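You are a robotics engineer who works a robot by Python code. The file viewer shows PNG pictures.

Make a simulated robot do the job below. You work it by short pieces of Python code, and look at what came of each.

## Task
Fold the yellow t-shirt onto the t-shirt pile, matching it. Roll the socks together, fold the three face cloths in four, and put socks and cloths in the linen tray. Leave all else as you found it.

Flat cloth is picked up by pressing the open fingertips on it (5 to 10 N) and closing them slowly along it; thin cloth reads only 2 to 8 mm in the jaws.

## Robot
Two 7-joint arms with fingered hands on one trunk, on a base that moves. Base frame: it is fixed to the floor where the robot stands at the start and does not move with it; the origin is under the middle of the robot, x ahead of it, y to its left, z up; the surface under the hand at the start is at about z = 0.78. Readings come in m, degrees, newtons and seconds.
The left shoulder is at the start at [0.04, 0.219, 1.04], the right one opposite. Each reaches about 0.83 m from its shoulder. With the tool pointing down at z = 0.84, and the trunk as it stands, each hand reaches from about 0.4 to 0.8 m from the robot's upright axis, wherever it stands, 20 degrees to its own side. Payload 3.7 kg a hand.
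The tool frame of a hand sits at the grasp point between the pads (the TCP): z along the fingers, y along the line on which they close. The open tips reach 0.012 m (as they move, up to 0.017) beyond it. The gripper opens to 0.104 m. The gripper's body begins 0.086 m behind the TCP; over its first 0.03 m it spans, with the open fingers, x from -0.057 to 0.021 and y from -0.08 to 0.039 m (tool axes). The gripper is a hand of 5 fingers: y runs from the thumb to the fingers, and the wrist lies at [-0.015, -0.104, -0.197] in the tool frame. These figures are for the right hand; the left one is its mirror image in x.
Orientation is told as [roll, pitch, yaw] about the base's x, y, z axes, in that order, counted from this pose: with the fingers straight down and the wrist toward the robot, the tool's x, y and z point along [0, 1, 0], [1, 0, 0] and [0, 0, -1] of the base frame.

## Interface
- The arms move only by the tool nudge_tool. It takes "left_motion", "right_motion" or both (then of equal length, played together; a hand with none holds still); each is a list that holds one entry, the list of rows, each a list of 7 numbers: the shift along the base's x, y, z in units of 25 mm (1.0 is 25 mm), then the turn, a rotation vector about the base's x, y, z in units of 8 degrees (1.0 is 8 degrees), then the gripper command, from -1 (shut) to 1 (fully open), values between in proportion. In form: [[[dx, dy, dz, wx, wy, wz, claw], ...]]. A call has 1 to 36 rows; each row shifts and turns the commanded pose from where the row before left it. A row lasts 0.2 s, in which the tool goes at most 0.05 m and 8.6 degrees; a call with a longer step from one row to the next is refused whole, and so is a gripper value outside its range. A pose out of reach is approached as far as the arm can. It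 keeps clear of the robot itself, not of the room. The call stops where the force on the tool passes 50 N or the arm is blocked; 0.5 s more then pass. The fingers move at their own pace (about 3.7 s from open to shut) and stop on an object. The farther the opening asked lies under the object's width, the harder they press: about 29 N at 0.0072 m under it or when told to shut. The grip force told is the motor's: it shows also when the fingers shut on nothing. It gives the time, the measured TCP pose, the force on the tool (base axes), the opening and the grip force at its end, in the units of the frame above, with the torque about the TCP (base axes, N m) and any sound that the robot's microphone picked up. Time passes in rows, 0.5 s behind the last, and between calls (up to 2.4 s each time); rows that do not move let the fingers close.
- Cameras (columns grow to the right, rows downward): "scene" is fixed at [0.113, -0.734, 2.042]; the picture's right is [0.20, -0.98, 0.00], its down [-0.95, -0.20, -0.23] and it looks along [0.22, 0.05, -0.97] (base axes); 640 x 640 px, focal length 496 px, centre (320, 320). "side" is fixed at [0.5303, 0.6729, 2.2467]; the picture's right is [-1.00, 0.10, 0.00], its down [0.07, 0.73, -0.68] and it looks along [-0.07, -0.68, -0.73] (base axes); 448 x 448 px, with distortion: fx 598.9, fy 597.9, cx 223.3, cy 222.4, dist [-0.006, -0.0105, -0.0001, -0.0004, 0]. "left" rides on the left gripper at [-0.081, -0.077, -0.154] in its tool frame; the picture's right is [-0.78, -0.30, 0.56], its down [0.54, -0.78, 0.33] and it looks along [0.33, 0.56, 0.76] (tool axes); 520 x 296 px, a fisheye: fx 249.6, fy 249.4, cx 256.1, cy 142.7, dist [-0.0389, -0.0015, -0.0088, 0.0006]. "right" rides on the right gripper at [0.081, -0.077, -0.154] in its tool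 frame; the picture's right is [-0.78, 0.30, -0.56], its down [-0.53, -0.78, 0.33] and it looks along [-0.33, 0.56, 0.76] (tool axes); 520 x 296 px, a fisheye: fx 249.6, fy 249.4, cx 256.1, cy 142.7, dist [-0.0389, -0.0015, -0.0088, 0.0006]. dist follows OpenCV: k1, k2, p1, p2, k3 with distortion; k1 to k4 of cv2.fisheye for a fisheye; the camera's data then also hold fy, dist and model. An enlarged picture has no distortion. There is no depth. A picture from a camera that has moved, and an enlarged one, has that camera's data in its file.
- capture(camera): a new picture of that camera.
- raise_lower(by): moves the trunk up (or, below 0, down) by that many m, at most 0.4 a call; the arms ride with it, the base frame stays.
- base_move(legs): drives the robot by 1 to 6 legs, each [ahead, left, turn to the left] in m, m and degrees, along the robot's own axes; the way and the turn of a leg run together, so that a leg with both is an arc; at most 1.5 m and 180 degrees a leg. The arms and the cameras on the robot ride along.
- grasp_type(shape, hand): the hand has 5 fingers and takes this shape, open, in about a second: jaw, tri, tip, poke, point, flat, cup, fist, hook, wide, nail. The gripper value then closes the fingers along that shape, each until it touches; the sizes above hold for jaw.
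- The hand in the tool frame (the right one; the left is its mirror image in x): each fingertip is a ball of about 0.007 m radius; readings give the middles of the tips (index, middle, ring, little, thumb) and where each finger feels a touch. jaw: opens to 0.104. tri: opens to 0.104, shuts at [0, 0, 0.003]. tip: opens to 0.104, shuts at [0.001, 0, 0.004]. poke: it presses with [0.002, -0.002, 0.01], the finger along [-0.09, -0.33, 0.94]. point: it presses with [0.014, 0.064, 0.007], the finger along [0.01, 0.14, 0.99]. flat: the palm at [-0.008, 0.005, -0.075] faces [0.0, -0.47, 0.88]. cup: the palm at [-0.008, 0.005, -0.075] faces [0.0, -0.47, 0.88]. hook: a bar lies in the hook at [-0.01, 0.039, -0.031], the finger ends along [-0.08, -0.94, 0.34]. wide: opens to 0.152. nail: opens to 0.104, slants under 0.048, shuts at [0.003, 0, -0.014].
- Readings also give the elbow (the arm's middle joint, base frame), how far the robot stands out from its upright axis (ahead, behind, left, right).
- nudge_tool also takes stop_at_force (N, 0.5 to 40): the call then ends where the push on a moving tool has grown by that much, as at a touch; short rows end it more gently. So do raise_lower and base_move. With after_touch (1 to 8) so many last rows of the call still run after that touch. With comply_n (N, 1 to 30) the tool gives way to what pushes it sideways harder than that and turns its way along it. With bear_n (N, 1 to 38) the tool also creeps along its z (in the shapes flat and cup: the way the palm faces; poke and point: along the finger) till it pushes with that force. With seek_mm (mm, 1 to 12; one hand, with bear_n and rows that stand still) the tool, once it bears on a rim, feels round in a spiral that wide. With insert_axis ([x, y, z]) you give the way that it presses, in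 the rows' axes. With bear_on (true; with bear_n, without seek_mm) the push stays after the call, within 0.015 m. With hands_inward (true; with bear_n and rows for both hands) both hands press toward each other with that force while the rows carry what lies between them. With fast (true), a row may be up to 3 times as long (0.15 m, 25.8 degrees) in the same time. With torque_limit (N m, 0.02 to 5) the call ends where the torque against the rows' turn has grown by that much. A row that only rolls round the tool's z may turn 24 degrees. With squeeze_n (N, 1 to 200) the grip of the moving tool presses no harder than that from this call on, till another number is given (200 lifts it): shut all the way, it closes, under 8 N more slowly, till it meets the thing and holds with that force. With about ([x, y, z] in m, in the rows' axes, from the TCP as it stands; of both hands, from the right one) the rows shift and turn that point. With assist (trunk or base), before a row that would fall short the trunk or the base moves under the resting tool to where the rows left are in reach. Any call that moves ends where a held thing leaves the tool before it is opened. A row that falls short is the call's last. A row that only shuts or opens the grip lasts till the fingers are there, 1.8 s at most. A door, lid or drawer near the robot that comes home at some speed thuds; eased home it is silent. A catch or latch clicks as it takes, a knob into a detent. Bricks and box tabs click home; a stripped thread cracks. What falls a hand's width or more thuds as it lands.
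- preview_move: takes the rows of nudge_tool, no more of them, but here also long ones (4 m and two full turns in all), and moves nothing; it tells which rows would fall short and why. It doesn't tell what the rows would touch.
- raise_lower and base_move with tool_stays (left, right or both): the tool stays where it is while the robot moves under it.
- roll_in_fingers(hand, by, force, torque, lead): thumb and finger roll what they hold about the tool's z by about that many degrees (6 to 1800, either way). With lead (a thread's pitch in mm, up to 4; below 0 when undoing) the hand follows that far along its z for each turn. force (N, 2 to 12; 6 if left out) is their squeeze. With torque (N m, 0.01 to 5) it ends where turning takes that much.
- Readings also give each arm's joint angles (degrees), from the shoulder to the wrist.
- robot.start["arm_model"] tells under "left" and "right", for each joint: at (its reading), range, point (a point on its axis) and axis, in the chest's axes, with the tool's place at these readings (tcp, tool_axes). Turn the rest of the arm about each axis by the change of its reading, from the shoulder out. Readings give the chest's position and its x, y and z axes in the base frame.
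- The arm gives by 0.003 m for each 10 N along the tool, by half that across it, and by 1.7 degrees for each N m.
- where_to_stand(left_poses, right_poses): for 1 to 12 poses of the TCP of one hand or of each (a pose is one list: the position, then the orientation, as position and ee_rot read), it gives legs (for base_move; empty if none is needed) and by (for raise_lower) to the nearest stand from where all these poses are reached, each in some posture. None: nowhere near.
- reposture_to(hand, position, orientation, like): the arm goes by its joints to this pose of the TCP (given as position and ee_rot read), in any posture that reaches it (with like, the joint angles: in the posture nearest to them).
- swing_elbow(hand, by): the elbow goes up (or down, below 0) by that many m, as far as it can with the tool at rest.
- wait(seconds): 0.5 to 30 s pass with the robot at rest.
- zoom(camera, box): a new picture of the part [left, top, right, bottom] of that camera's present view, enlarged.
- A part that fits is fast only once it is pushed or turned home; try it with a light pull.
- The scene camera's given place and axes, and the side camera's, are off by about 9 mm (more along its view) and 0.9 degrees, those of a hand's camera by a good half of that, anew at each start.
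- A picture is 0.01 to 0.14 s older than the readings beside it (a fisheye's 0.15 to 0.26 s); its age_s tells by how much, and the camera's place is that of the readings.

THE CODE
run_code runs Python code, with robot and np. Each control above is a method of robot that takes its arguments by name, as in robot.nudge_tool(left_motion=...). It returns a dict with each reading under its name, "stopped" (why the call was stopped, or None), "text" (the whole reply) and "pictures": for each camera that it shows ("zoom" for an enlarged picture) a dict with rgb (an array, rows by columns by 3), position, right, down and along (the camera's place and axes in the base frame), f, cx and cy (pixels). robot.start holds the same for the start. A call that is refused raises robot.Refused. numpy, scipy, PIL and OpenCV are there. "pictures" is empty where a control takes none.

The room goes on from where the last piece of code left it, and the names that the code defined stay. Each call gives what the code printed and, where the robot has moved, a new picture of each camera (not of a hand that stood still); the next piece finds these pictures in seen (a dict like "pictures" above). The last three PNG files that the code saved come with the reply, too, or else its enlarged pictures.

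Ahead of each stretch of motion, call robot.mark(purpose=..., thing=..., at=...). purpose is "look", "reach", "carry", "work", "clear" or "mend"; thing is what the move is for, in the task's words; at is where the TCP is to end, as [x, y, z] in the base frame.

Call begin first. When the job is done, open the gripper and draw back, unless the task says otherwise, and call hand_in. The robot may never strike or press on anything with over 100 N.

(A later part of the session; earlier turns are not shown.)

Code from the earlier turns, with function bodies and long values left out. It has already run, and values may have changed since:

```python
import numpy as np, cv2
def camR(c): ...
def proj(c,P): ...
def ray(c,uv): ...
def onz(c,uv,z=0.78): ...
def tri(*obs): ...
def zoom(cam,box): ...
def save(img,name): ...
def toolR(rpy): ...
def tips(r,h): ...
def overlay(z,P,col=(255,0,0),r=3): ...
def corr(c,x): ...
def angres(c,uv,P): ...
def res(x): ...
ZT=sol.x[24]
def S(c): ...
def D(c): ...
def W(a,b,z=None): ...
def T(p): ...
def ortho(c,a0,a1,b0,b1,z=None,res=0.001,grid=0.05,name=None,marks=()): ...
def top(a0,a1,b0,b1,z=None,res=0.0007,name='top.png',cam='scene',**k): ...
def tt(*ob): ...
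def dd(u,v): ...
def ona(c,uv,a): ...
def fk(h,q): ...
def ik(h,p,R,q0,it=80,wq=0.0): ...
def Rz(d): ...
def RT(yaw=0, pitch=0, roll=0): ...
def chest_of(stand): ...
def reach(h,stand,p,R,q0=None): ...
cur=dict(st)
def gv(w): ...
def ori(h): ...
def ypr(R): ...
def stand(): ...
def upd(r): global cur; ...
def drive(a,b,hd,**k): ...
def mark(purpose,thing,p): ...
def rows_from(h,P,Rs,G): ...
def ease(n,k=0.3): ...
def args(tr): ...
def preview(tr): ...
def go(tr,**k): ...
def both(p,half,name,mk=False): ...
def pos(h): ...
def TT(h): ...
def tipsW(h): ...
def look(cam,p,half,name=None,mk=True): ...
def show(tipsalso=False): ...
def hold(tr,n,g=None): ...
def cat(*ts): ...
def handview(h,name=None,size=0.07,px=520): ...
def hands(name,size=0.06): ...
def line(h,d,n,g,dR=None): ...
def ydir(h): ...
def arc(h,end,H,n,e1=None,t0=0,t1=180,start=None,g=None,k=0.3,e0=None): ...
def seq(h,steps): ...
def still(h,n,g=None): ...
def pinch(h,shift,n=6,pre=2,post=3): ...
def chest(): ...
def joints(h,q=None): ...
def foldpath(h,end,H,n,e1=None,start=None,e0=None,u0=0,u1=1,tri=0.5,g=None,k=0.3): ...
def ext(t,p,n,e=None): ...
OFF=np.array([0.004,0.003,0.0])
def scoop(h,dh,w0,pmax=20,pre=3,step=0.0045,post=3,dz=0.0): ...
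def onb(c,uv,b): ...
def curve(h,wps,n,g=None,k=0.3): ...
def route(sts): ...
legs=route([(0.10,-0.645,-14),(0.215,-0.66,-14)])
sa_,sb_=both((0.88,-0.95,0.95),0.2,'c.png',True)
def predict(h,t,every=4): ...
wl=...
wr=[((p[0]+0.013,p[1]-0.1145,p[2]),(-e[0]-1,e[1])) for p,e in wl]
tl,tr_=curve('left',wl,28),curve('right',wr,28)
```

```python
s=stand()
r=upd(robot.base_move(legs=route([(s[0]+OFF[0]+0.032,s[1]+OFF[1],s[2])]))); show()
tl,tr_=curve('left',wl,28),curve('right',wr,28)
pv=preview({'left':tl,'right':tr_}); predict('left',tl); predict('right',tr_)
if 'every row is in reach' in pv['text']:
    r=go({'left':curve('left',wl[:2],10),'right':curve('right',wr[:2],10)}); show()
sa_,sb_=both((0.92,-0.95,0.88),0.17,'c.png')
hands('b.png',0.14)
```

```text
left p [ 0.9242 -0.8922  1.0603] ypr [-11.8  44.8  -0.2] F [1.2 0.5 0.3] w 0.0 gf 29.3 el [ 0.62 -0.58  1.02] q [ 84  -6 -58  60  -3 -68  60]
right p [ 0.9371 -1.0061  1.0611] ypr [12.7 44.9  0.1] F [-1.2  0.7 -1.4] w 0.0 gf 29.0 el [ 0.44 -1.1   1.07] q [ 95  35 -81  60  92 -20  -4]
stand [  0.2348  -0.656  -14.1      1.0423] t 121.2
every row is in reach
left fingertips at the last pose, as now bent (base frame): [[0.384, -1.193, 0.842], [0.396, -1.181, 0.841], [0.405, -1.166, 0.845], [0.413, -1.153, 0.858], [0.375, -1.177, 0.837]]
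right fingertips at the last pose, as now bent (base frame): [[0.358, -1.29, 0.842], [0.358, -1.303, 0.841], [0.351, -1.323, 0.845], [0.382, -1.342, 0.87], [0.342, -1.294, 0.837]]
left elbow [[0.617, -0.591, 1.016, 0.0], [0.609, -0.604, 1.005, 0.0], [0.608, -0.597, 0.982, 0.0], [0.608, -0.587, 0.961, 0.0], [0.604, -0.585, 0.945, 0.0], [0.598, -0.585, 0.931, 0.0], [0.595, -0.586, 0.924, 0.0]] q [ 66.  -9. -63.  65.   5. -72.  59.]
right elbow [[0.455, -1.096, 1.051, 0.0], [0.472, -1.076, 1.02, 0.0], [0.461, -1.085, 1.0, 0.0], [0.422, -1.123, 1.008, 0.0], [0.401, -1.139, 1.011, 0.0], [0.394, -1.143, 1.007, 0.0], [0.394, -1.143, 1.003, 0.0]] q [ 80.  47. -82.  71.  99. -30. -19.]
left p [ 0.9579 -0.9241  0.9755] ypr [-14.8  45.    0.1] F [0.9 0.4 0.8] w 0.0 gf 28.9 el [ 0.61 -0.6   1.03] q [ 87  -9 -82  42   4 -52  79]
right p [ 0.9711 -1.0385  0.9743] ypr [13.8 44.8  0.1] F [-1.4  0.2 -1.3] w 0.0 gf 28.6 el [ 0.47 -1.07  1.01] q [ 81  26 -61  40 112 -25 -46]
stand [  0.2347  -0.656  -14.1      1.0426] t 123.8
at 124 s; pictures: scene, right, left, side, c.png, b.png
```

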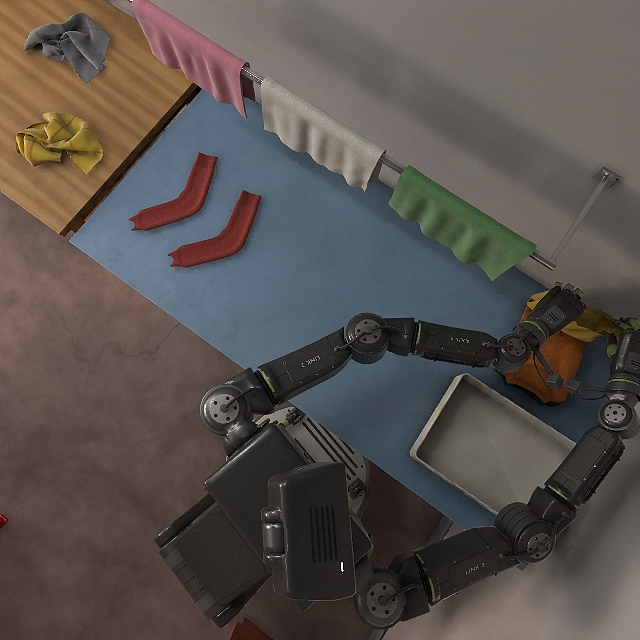

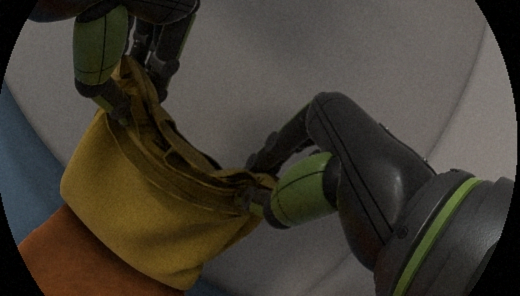

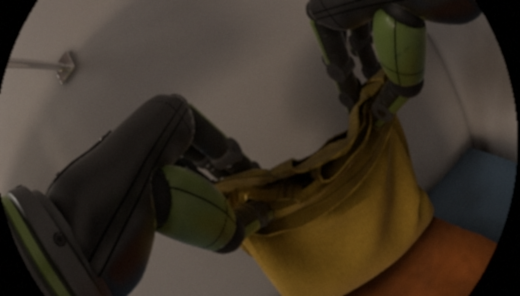

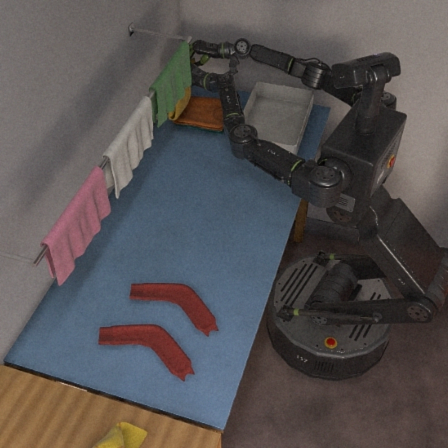

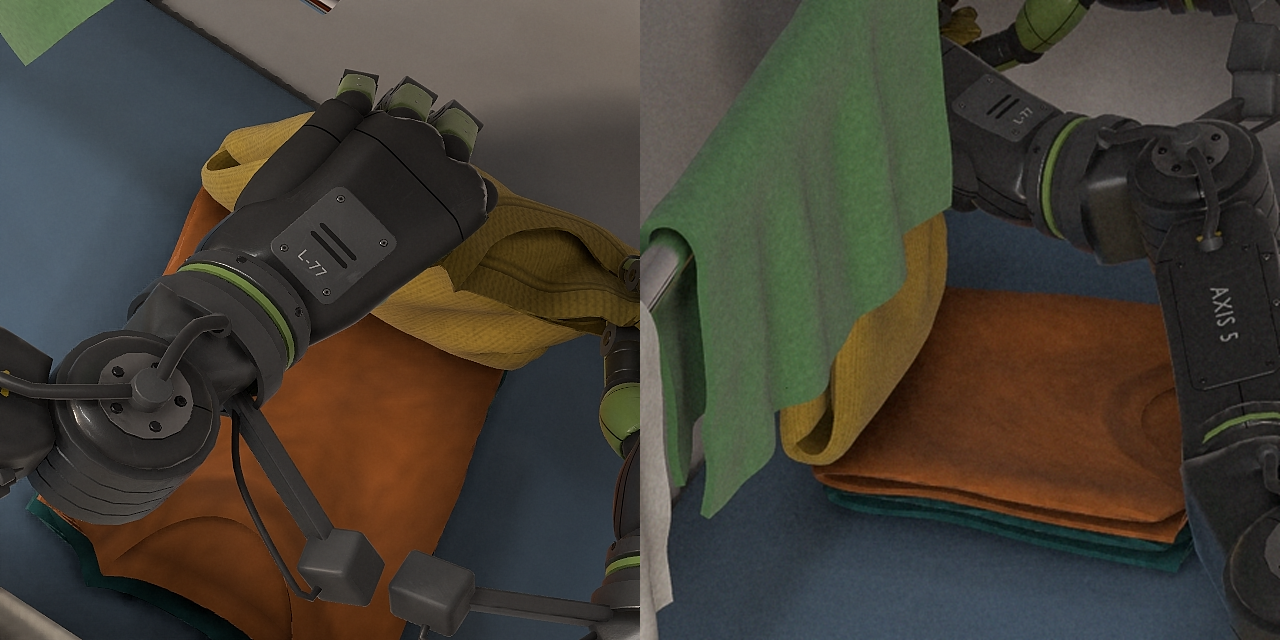

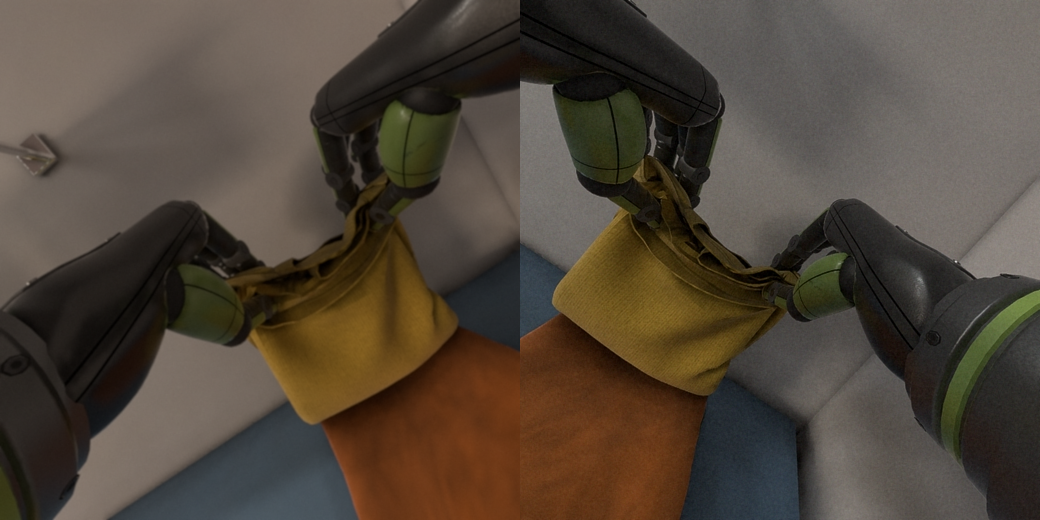

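```python
tl,tr_=curve('left',wl[2:],16),curve('right',wr[2:],16)
pv=preview({'left':tl,'right':tr_}); predict('right',tr_)
if 'every row is in reach' in pv['text']:
    r=go({'left':tl,'right':tr_}); show()
sa_,sb_=both((0.88,-0.97,0.83),0.17,'c.png')
hands('b.png',0.12)
_=top(0.7,1.08,-1.18,-0.8,res=0.0005,z=0.83,name='a.png')
```

```text
every row is in reach
left fingertips at the last pose, as now bent (base frame): [[0.385, -1.193, 0.842], [0.397, -1.181, 0.841], [0.406, -1.166, 0.844], [0.414, -1.153, 0.857], [0.375, -1.177, 0.837]]
right fingertips at the last pose, as now bent (base frame): [[0.358, -1.289, 0.843], [0.358, -1.303, 0.842], [0.351, -1.323, 0.845], [0.382, -1.342, 0.871], [0.342, -1.294, 0.838]]
right elbow [[0.448, -1.099, 1.003, 0.0], [0.412, -1.131, 1.01, 0.0], [0.395, -1.142, 1.009, 0.0], [0.394, -1.142, 1.003, 0.0]] q [ 79.  47. -82.  70.  99. -30. -19.]
left p [ 0.829  -0.9317  0.8456] ypr [-19.5  22.2   0. ] F [ 0.7 -0.4  2.8] w 0.0 gf 28.9 el [ 0.62 -0.57  0.99] q [ 80  -4 -85  66  22 -69  75]
right p [ 0.842  -1.0459  0.8479] ypr [18.6 22.6 -0.2] F [-1.5  0.7  2.1] w 0.0 gf 28.7 el [ 0.39 -1.15  1.  ] q [ 79  47 -81  71  98 -30 -18]
stand [  0.2347  -0.656  -14.1      1.0431] t 127.7
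at 129 s; pictures: scene, right, left, side, c.png, b.png, a.png
```

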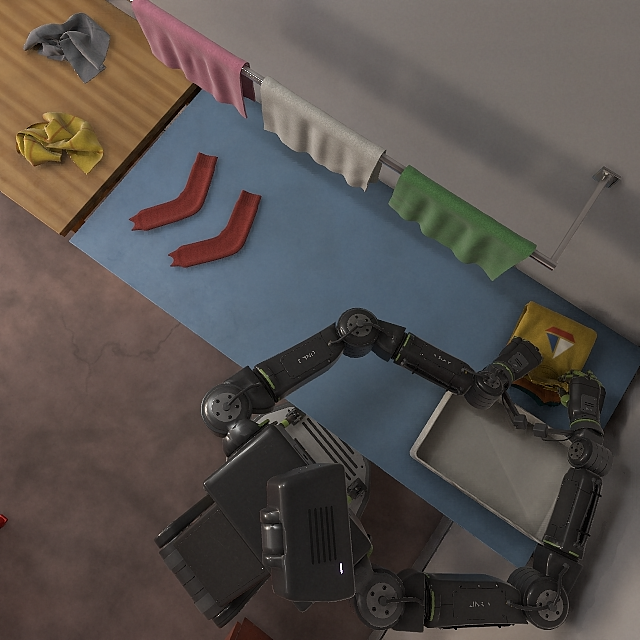

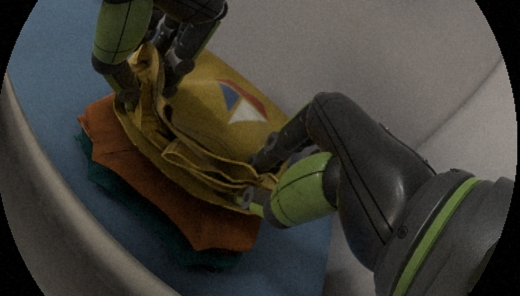

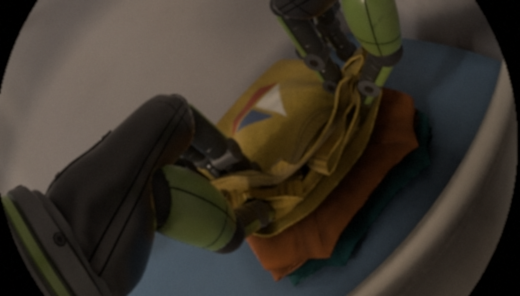

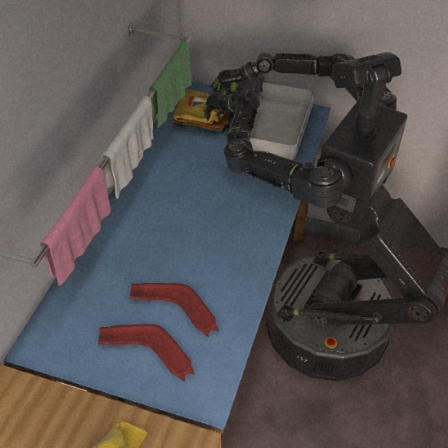

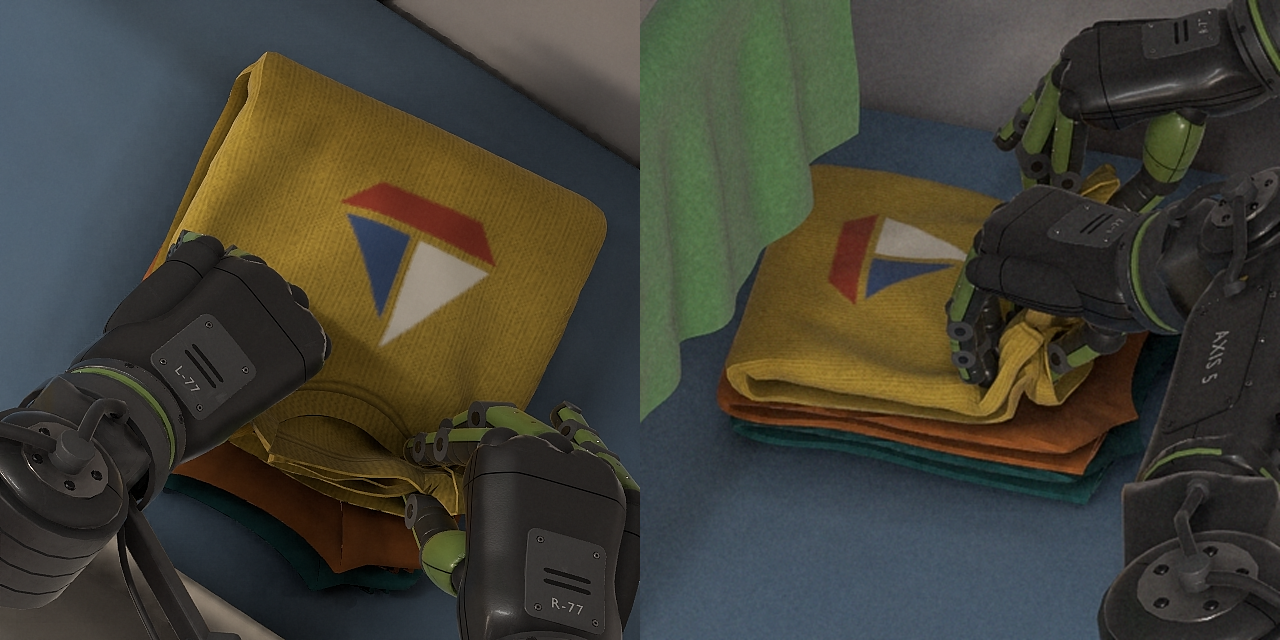

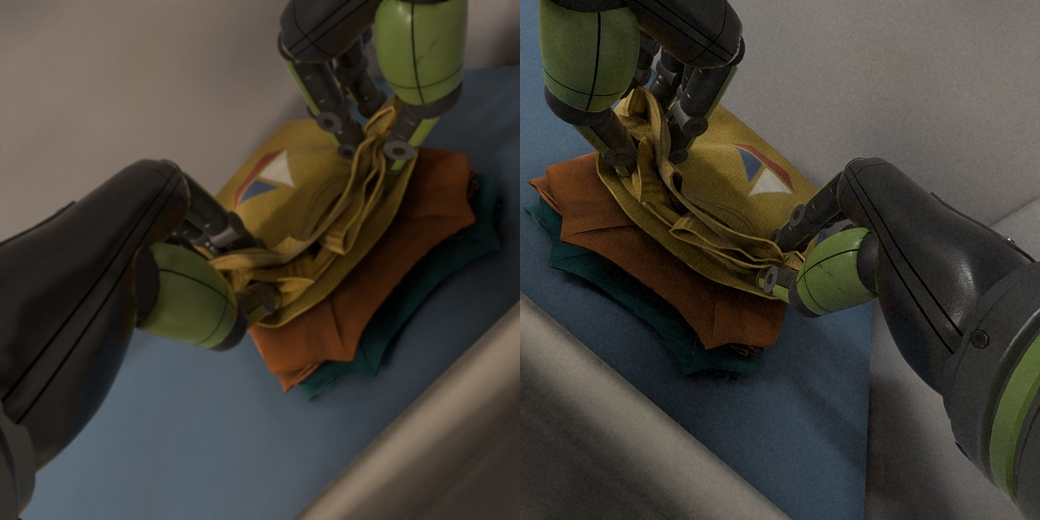

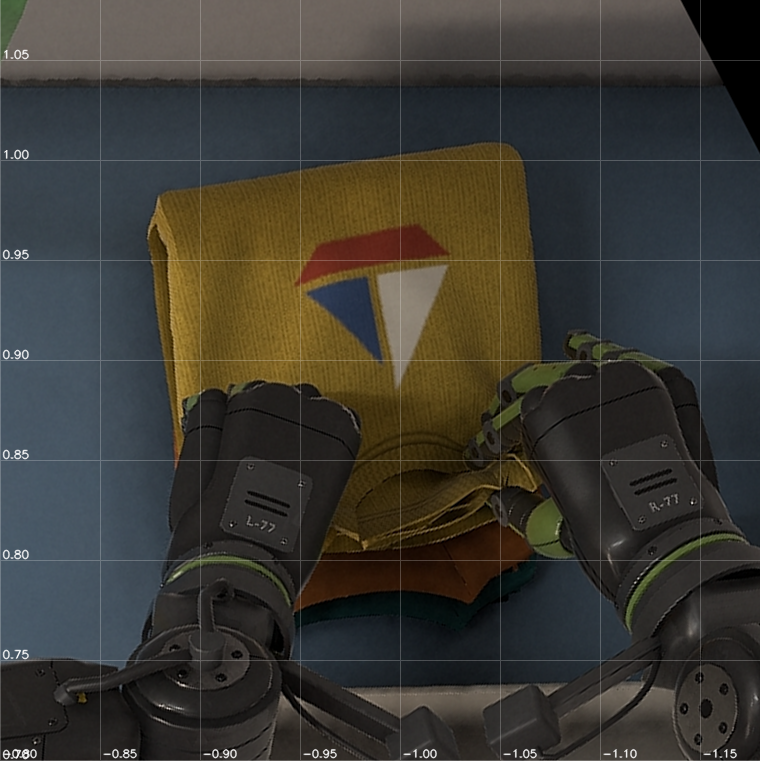

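```python
g=gv(0.045)
tr={'left':seq('left',[(7,(0.818,-0.930,0.851),(-23,10),g),(5,(0.783,-0.929,0.852),(-24,8),g),(6,(0.765,-0.88,0.93),(-24,8),g)]),
    'right':seq('right',[(7,(0.831,-1.048,0.852),(22,10),g),(5,(0.796,-1.054,0.853),(22,8),g),(6,(0.785,-1.02,0.93),(18,8),g)])}
pv=preview(tr); predict('right',tr['right'],3)
mark('clear','yellow t-shirt',(0.785,-1.02,0.93))
if 'every row is in reach' in pv['text']:
    r=go(tr); show()
sa_,sb_=both((0.88,-0.97,0.83),0.17,'c.png')
hands('b.png',0.14)
_=top(0.7,1.08,-1.18,-0.8,res=0.0005,z=0.83,name='a.png')
```

```text
every row is in reach
left fingertips at the last pose, as now bent (base frame): [[0.346, -1.119, 0.926], [0.358, -1.107, 0.924], [0.369, -1.094, 0.929], [0.381, -1.084, 0.942], [0.337, -1.103, 0.925]]
right fingertips at the last pose, as now bent (base frame): [[0.315, -1.244, 0.924], [0.315, -1.256, 0.923], [0.309, -1.277, 0.927], [0.345, -1.296, 0.943], [0.299, -1.248, 0.923]]
right elbow [[0.401, -1.137, 1.011, 0.0], [0.412, -1.13, 1.021, 0.0], [0.405, -1.136, 1.026, 0.0], [0.389, -1.147, 1.03, 0.0], [0.385, -1.149, 1.048, 0.0], [0.384, -1.149, 1.067, 0.0]] q [ 96.  49. -86.  81.  92. -53.   1.]
left p [ 0.7655 -0.8794  0.9296] ypr [-23.8   7.6  -0.2] F [-0.2  0.   0.2] w 0.0455 gf 0.1 el [ 0.64 -0.52  1.07] q [ 94   5 -82  82  51 -81  68]
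right p [ 0.7861 -1.0202  0.9272] ypr [18.3  7.7  0.4] F [-1.2  0.1 -0.7] w 0.0455 gf 0.1 el [ 0.38 -1.15  1.07] q [ 96  48 -86  81  92 -54   0]
stand [  0.2347  -0.656  -14.1      1.0425] t 135.9
at 136 s; pictures: scene, right, left, side, c.png, b.png, a.png
```

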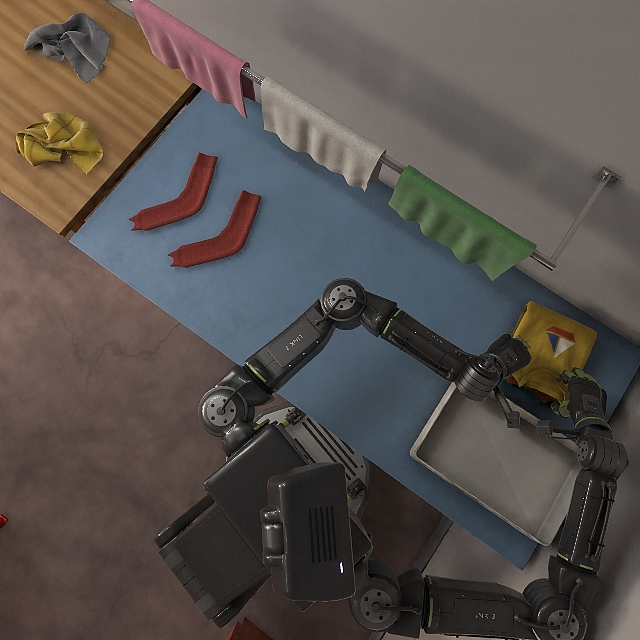

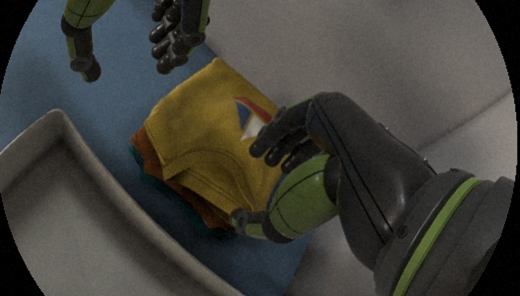

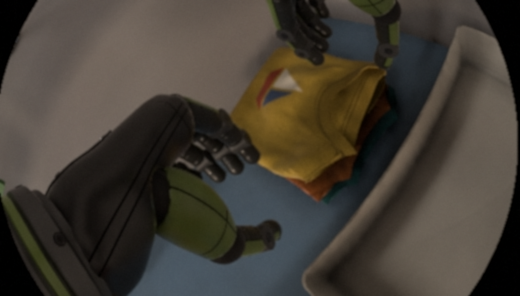

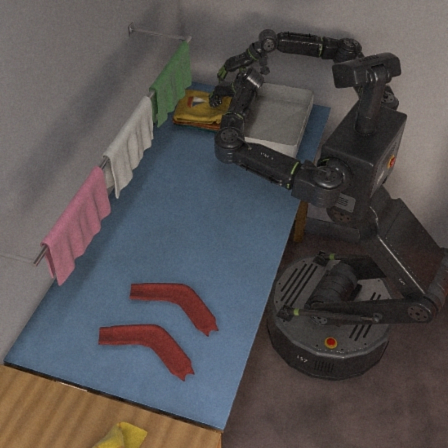

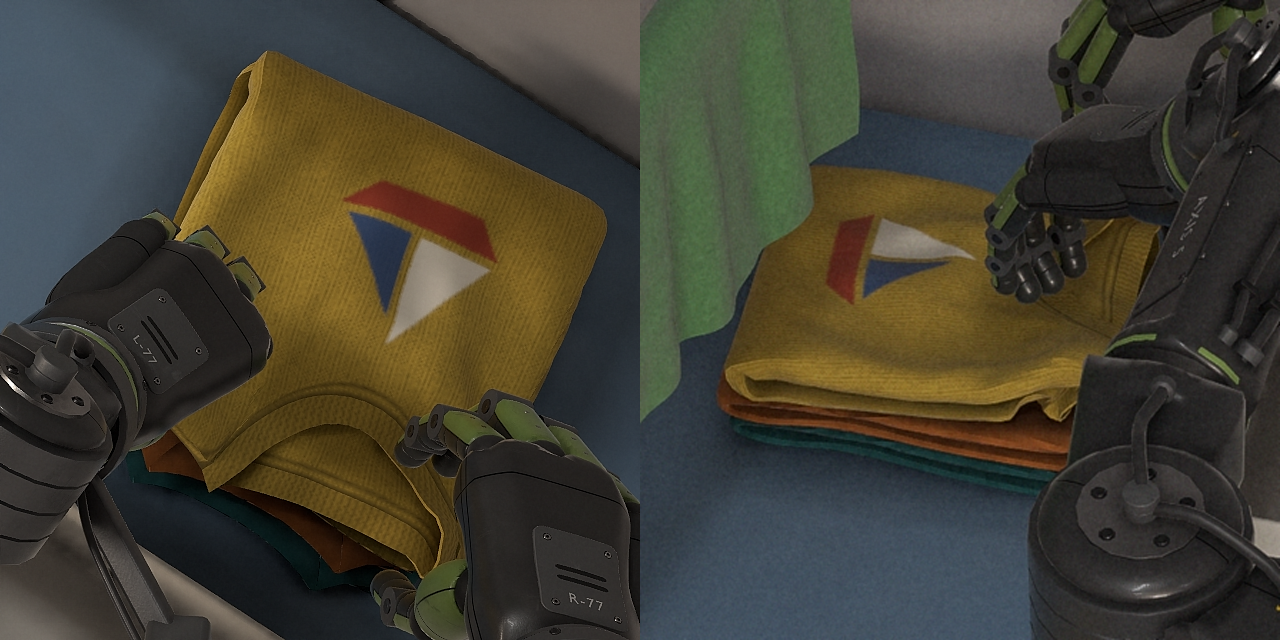

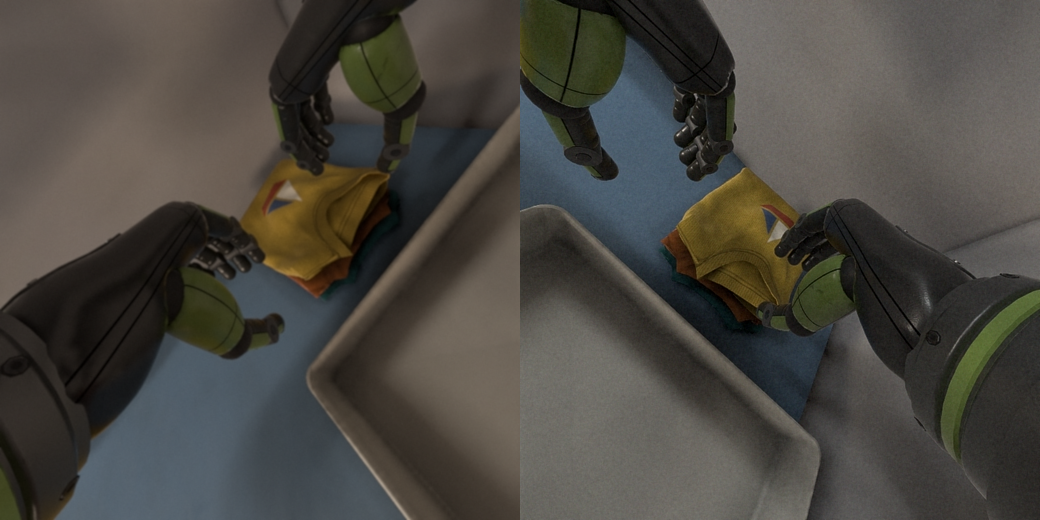

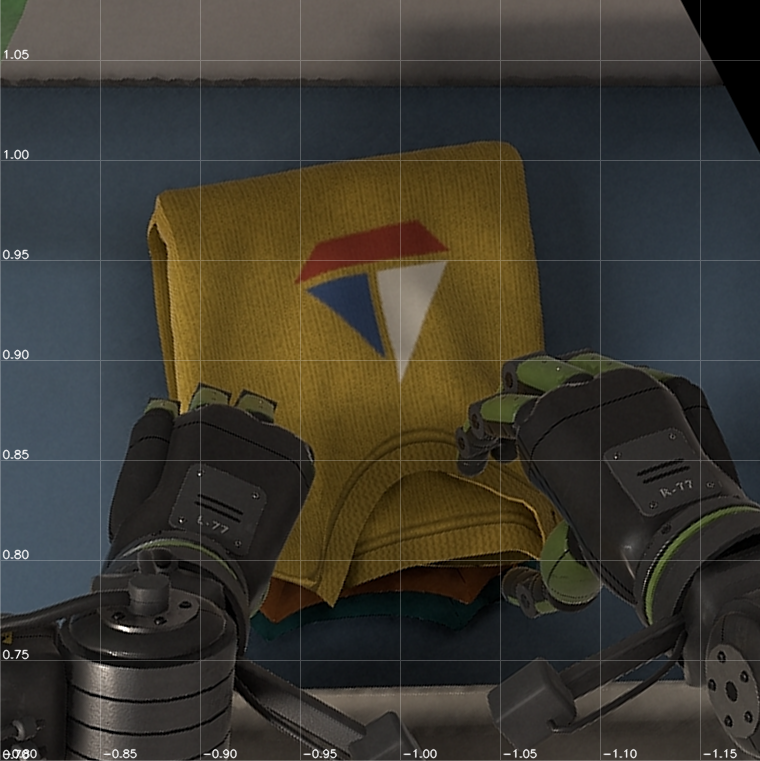

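```python
_=top(0.48,0.92,-0.24,0.2,res=0.0005,z=ZT+0.004,name='a.png')
mark('reach','socks',(0.80,-0.11,0.83))
r=upd(robot.base_move(legs=route([(0.14,-0.02,0)]))); show()
sa_,sb_=both((0.88,-0.97,0.83),0.17,'c.png')
_=both(tuple((pos('left')+pos('right'))/2),0.16,'b.png',True)
```

```text
left p [ 0.7106 -0.1078  0.9296] ypr [-10.3   7.9  -0.2] F [-0.3 -0.3  0.5] w 0.0455 gf 0.1 el [0.5  0.21 1.07] q [ 94   5 -82  82  51 -81  68]
right p [ 0.7639 -0.2404  0.9272] ypr [31.5  7.6  0.3] F [-1.4  0.  -0.7] w 0.0455 gf 0.0 el [ 0.4  -0.46  1.07] q [ 96  48 -86  81  92 -54   1]
stand [ 0.1395 -0.0158 -0.6     1.0424] t 139.9
at 140 s; pictures: scene, right, left, side, a.png, c.png, b.png
```

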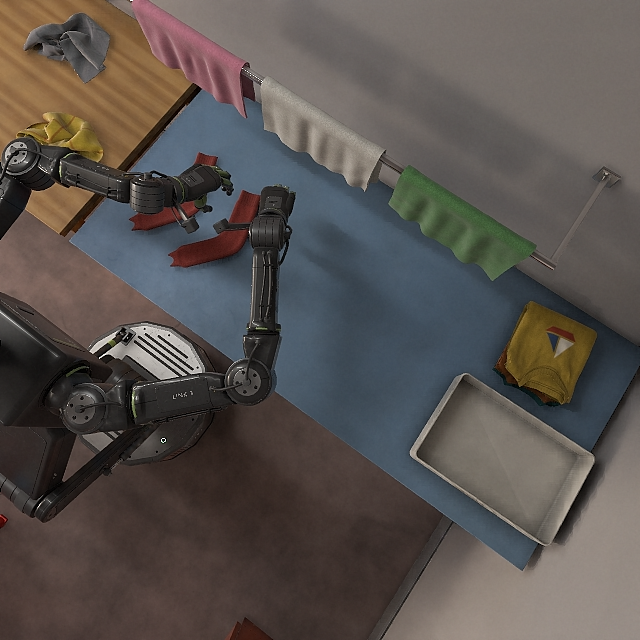

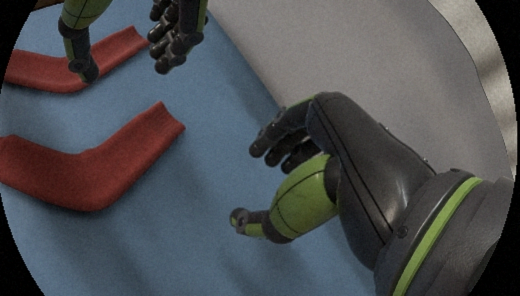

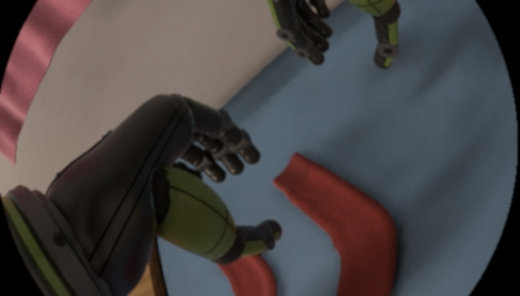

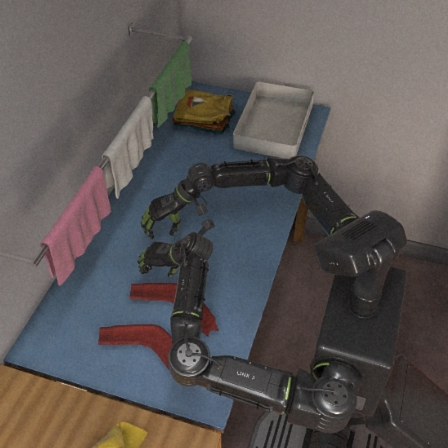

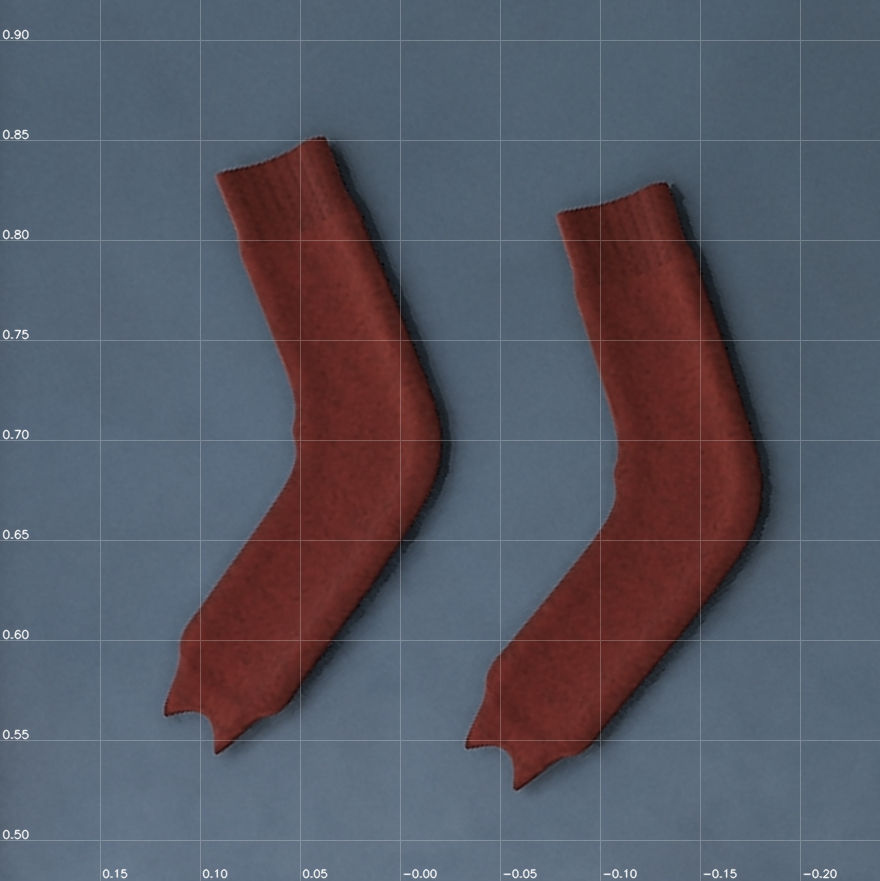

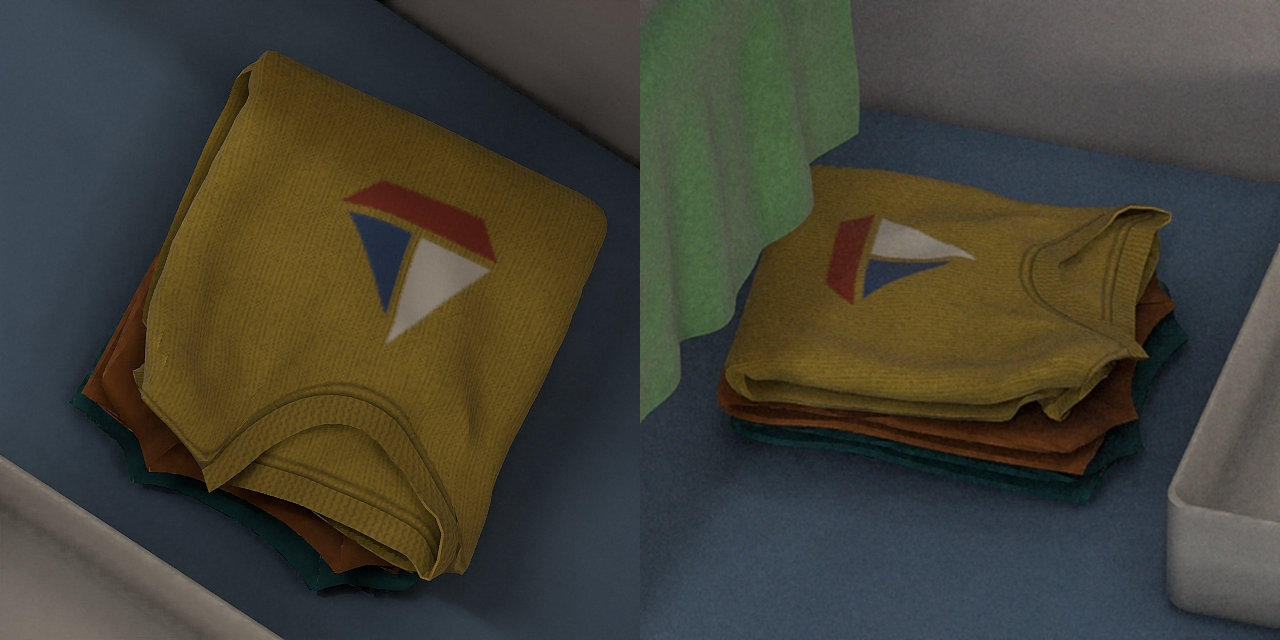

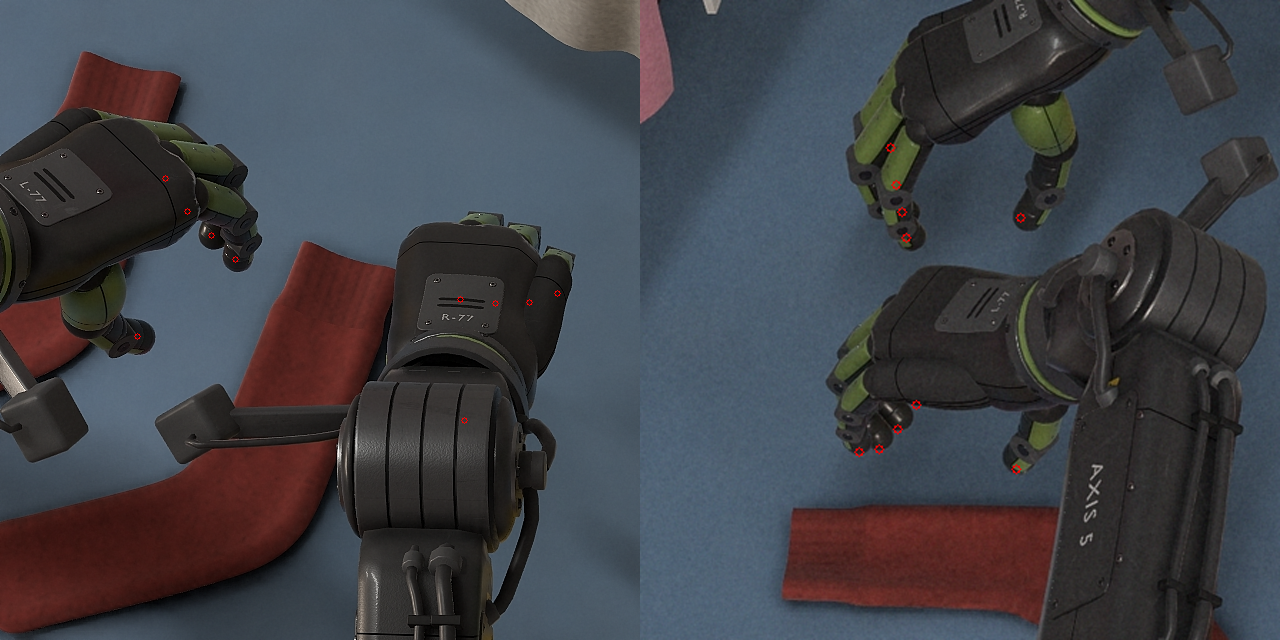

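```python
OFF=np.array([0.002,0.002,0.0])
def U(y): return np.array([np.cos(np.radians(y)),np.sin(np.radians(y)),0])
g=gv(0.032)
cR=np.array([0.819,-0.106,0])-0.028*U(16)+0.004*U(106); cL=np.array([0.546,-0.053,0])+0.036*U(-40)-0.003*U(50)
Zv=np.array([0,0,1.0])
trR=curve('right',[(cR+[-0.005,-0.02,0.86],(18,0)),(cR+0.808*Zv,(16,0))],12,g=g)
trL=curve('left',[(cL+[0.02,0.005,0.87],(-36,0)),(cL+0.808*Zv,(-40,0))],12,g=g)
pv=preview({'left':trL,'right':trR})
mark('reach','socks',tuple(cR+0.797*Zv))
if 'every row is in reach' in pv['text']:
    r=go({'left':trL,'right':trR})
    r=go({'left':still('left',7),'right':still('right',7)},bear_n=6); show()
hands('a.png')
_=top(0.48,0.92,-0.24,0.2,res=0.0005,z=ZT+0.004,name='b.png',marks=list(TT('left'))+list(TT('right')))
```

```text
every row is in reach
left fingertips at the last pose, as now bent (base frame): [[0.499, -0.33, 0.804], [0.514, -0.323, 0.804], [0.529, -0.316, 0.807], [0.543, -0.311, 0.82], [0.477, -0.273, 0.805]]
right fingertips at the last pose, as now bent (base frame): [[0.71, -0.415, 0.804], [0.708, -0.431, 0.804], [0.705, -0.447, 0.808], [0.706, -0.462, 0.82], [0.649, -0.413, 0.805]]
left p [ 0.5716 -0.0787  0.792 ] ypr [-39.8   0.1   0.2] F [-0.6 -1.   1. ] w 0.0306 gf 0.0 el [0.48 0.29 0.98] q [ 78  20 -87 111  49 -70  56]
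right p [ 0.791  -0.1105  0.7931] ypr [15.9  0.2  0.2] F [-1.4 -0.8  4.8] w 0.0315 gf 0.0 el [ 0.47 -0.35  1.03] q [ 88  24 -97  71  68 -51  40]
stand [ 0.1395 -0.0158 -0.6     1.0424] t 145.3
at 145 s; pictures: scene, right, left, side, a.png, b.png
```

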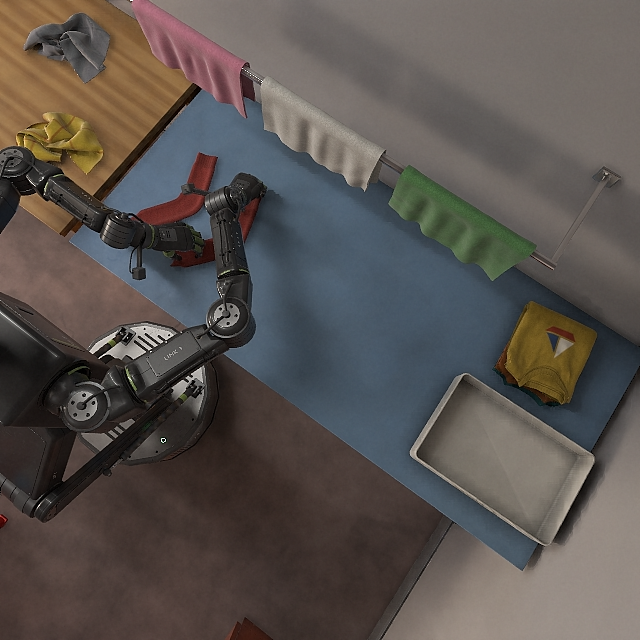

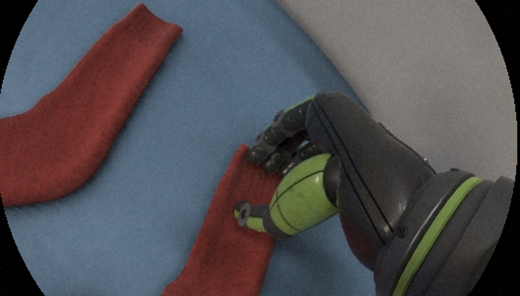

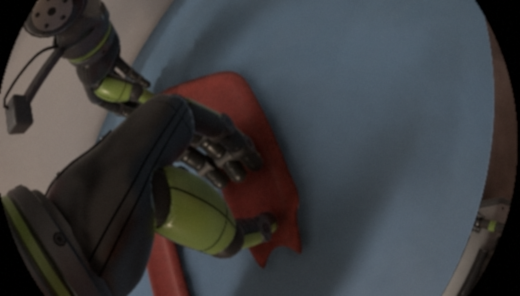

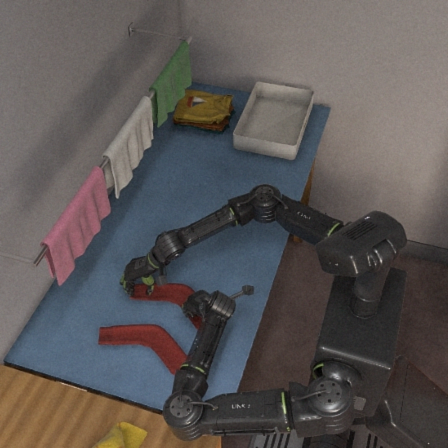

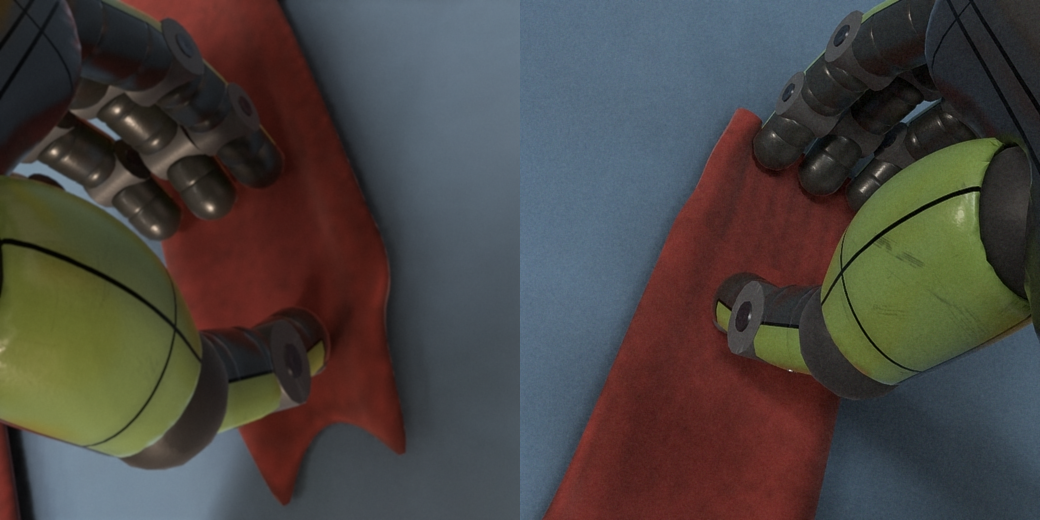

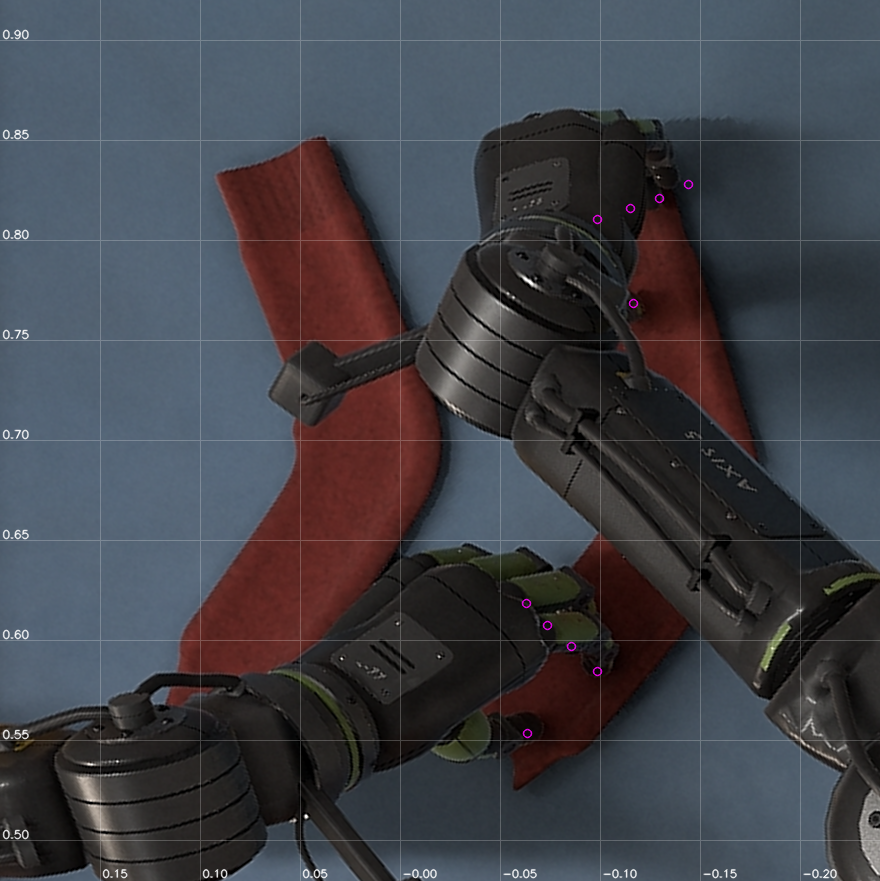

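```python
r=go({'left':pinch('left',0.013,5,5,4),'right':pinch('right',-0.013,5,5,4)},bear_n=6); show(True)
hands('a.png')
def rigid(p,c0,c1,dy): return c1+Rz(dy)@(np.array(p)*[1,1,0]-c0)
tR=rigid(pos('right'),np.array([0.819,-0.106,0]),np.array([0.841,0.064,0]),4); tL=rigid(pos('left'),np.array([0.546,-0.053,0]),np.array([0.566,0.097,0]),4)
print(tR,tL)
def carry(h,t,dy,H,zend,n):
    p=pos(h); d=(t-p)*[1,1,0]; y=ypr(ori(h))[0]
    return curve(h,[(p+0.12*d+0.035*Zv,None),(p+0.4*d+H*Zv,None),(p+0.72*d+0.75*H*Zv,None),(t+zend*Zv,(y+dy,0))],n)
tr={'left':carry('left',tL,4,0.06,0.806,16),'right':carry('right',tR,4,0.06,0.806,16)}
pv=preview(tr); predict('left',tr['left'])
mark('carry','socks',tuple(tR+0.806*Zv))
if 'every row is in reach' in pv['text']:
    r=go(tr); show()
hands('c.png',0.12)
_=top(0.48,0.92,-0.24,0.2,res=0.0005,z=ZT+0.004,name='b.png')
```

```text
left p [ 0.5823 -0.0871  0.7916] ypr [-39.8   0.2   0.2] F [-0.7  0.1  5.5] w 0.0 gf 28.6 el [0.48 0.28 0.98] q [ 78  18 -87 108  49 -69  54]
   tips [[-0.0072, 0.0051, 0.0047], [0.0089, 0.0028, 0.005], [0.0274, -0.0005, 0.0], [0.0429, 0.0024, -0.0121], [-0.0007, -0.0068, 0.0049]]
right p [ 0.7792 -0.1134  0.7939] ypr [16.   0.3  0.3] F [-0.8  0.3  5.5] w 0.0 gf 29.3 el [ 0.47 -0.36  1.03] q [ 88  26 -97  75  67 -52  42]
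   tips [[0.0066, 0.0038, 0.0055], [-0.0116, 0.0028, 0.0035], [-0.0272, -0.0004, -0.0009], [-0.0419, 0.0012, -0.0121], [-0.0018, -0.0074, 0.0036]]
stand [ 0.1395 -0.0158 -0.6     1.0422] t 148.5
[0.8018 0.0538 0.    ] [0.6046 0.0656 0.    ]
every row is in reach
left fingertips at the last pose, as now bent (base frame): [[0.575, -0.189, 0.799], [0.587, -0.179, 0.798], [0.602, -0.167, 0.803], [0.616, -0.161, 0.815], [0.574, -0.176, 0.799]]
right fingertips at the last pose, as now bent (base frame): [[0.758, -0.265, 0.797], [0.756, -0.282, 0.798], [0.752, -0.298, 0.802], [0.752, -0.313, 0.814], [0.746, -0.271, 0.798]]
left elbow [[0.486, 0.298, 0.997, 0.0], [0.47, 0.344, 1.012, 0.0], [0.441, 0.391, 1.001, 0.0], [0.422, 0.412, 0.992, 0.0]] q [ 77.  44. -83. 117.  58. -64.  42.]
left p [0.6045 0.0654 0.8037] ypr [-36.   -0.4  -0.3] F [-0.7 -0.9  1. ] w 0.0 gf 29.1 el [0.42 0.41 0.99] q [ 77  44 -82 117  58 -64  41]
right p [0.801  0.0534 0.8017] ypr [19.9 -0.4 -0.4] F [-0.8 -0.1 -0.3] w 0.0 gf 29.1 el [ 0.49 -0.2   1.03] q [ 87  -3 -94  45  70 -54  36]
stand [ 0.1395 -0.0158 -0.6     1.0429] t 152.8
at 153 s; pictures: scene, right, left, side, a.png, c.png, b.png
```

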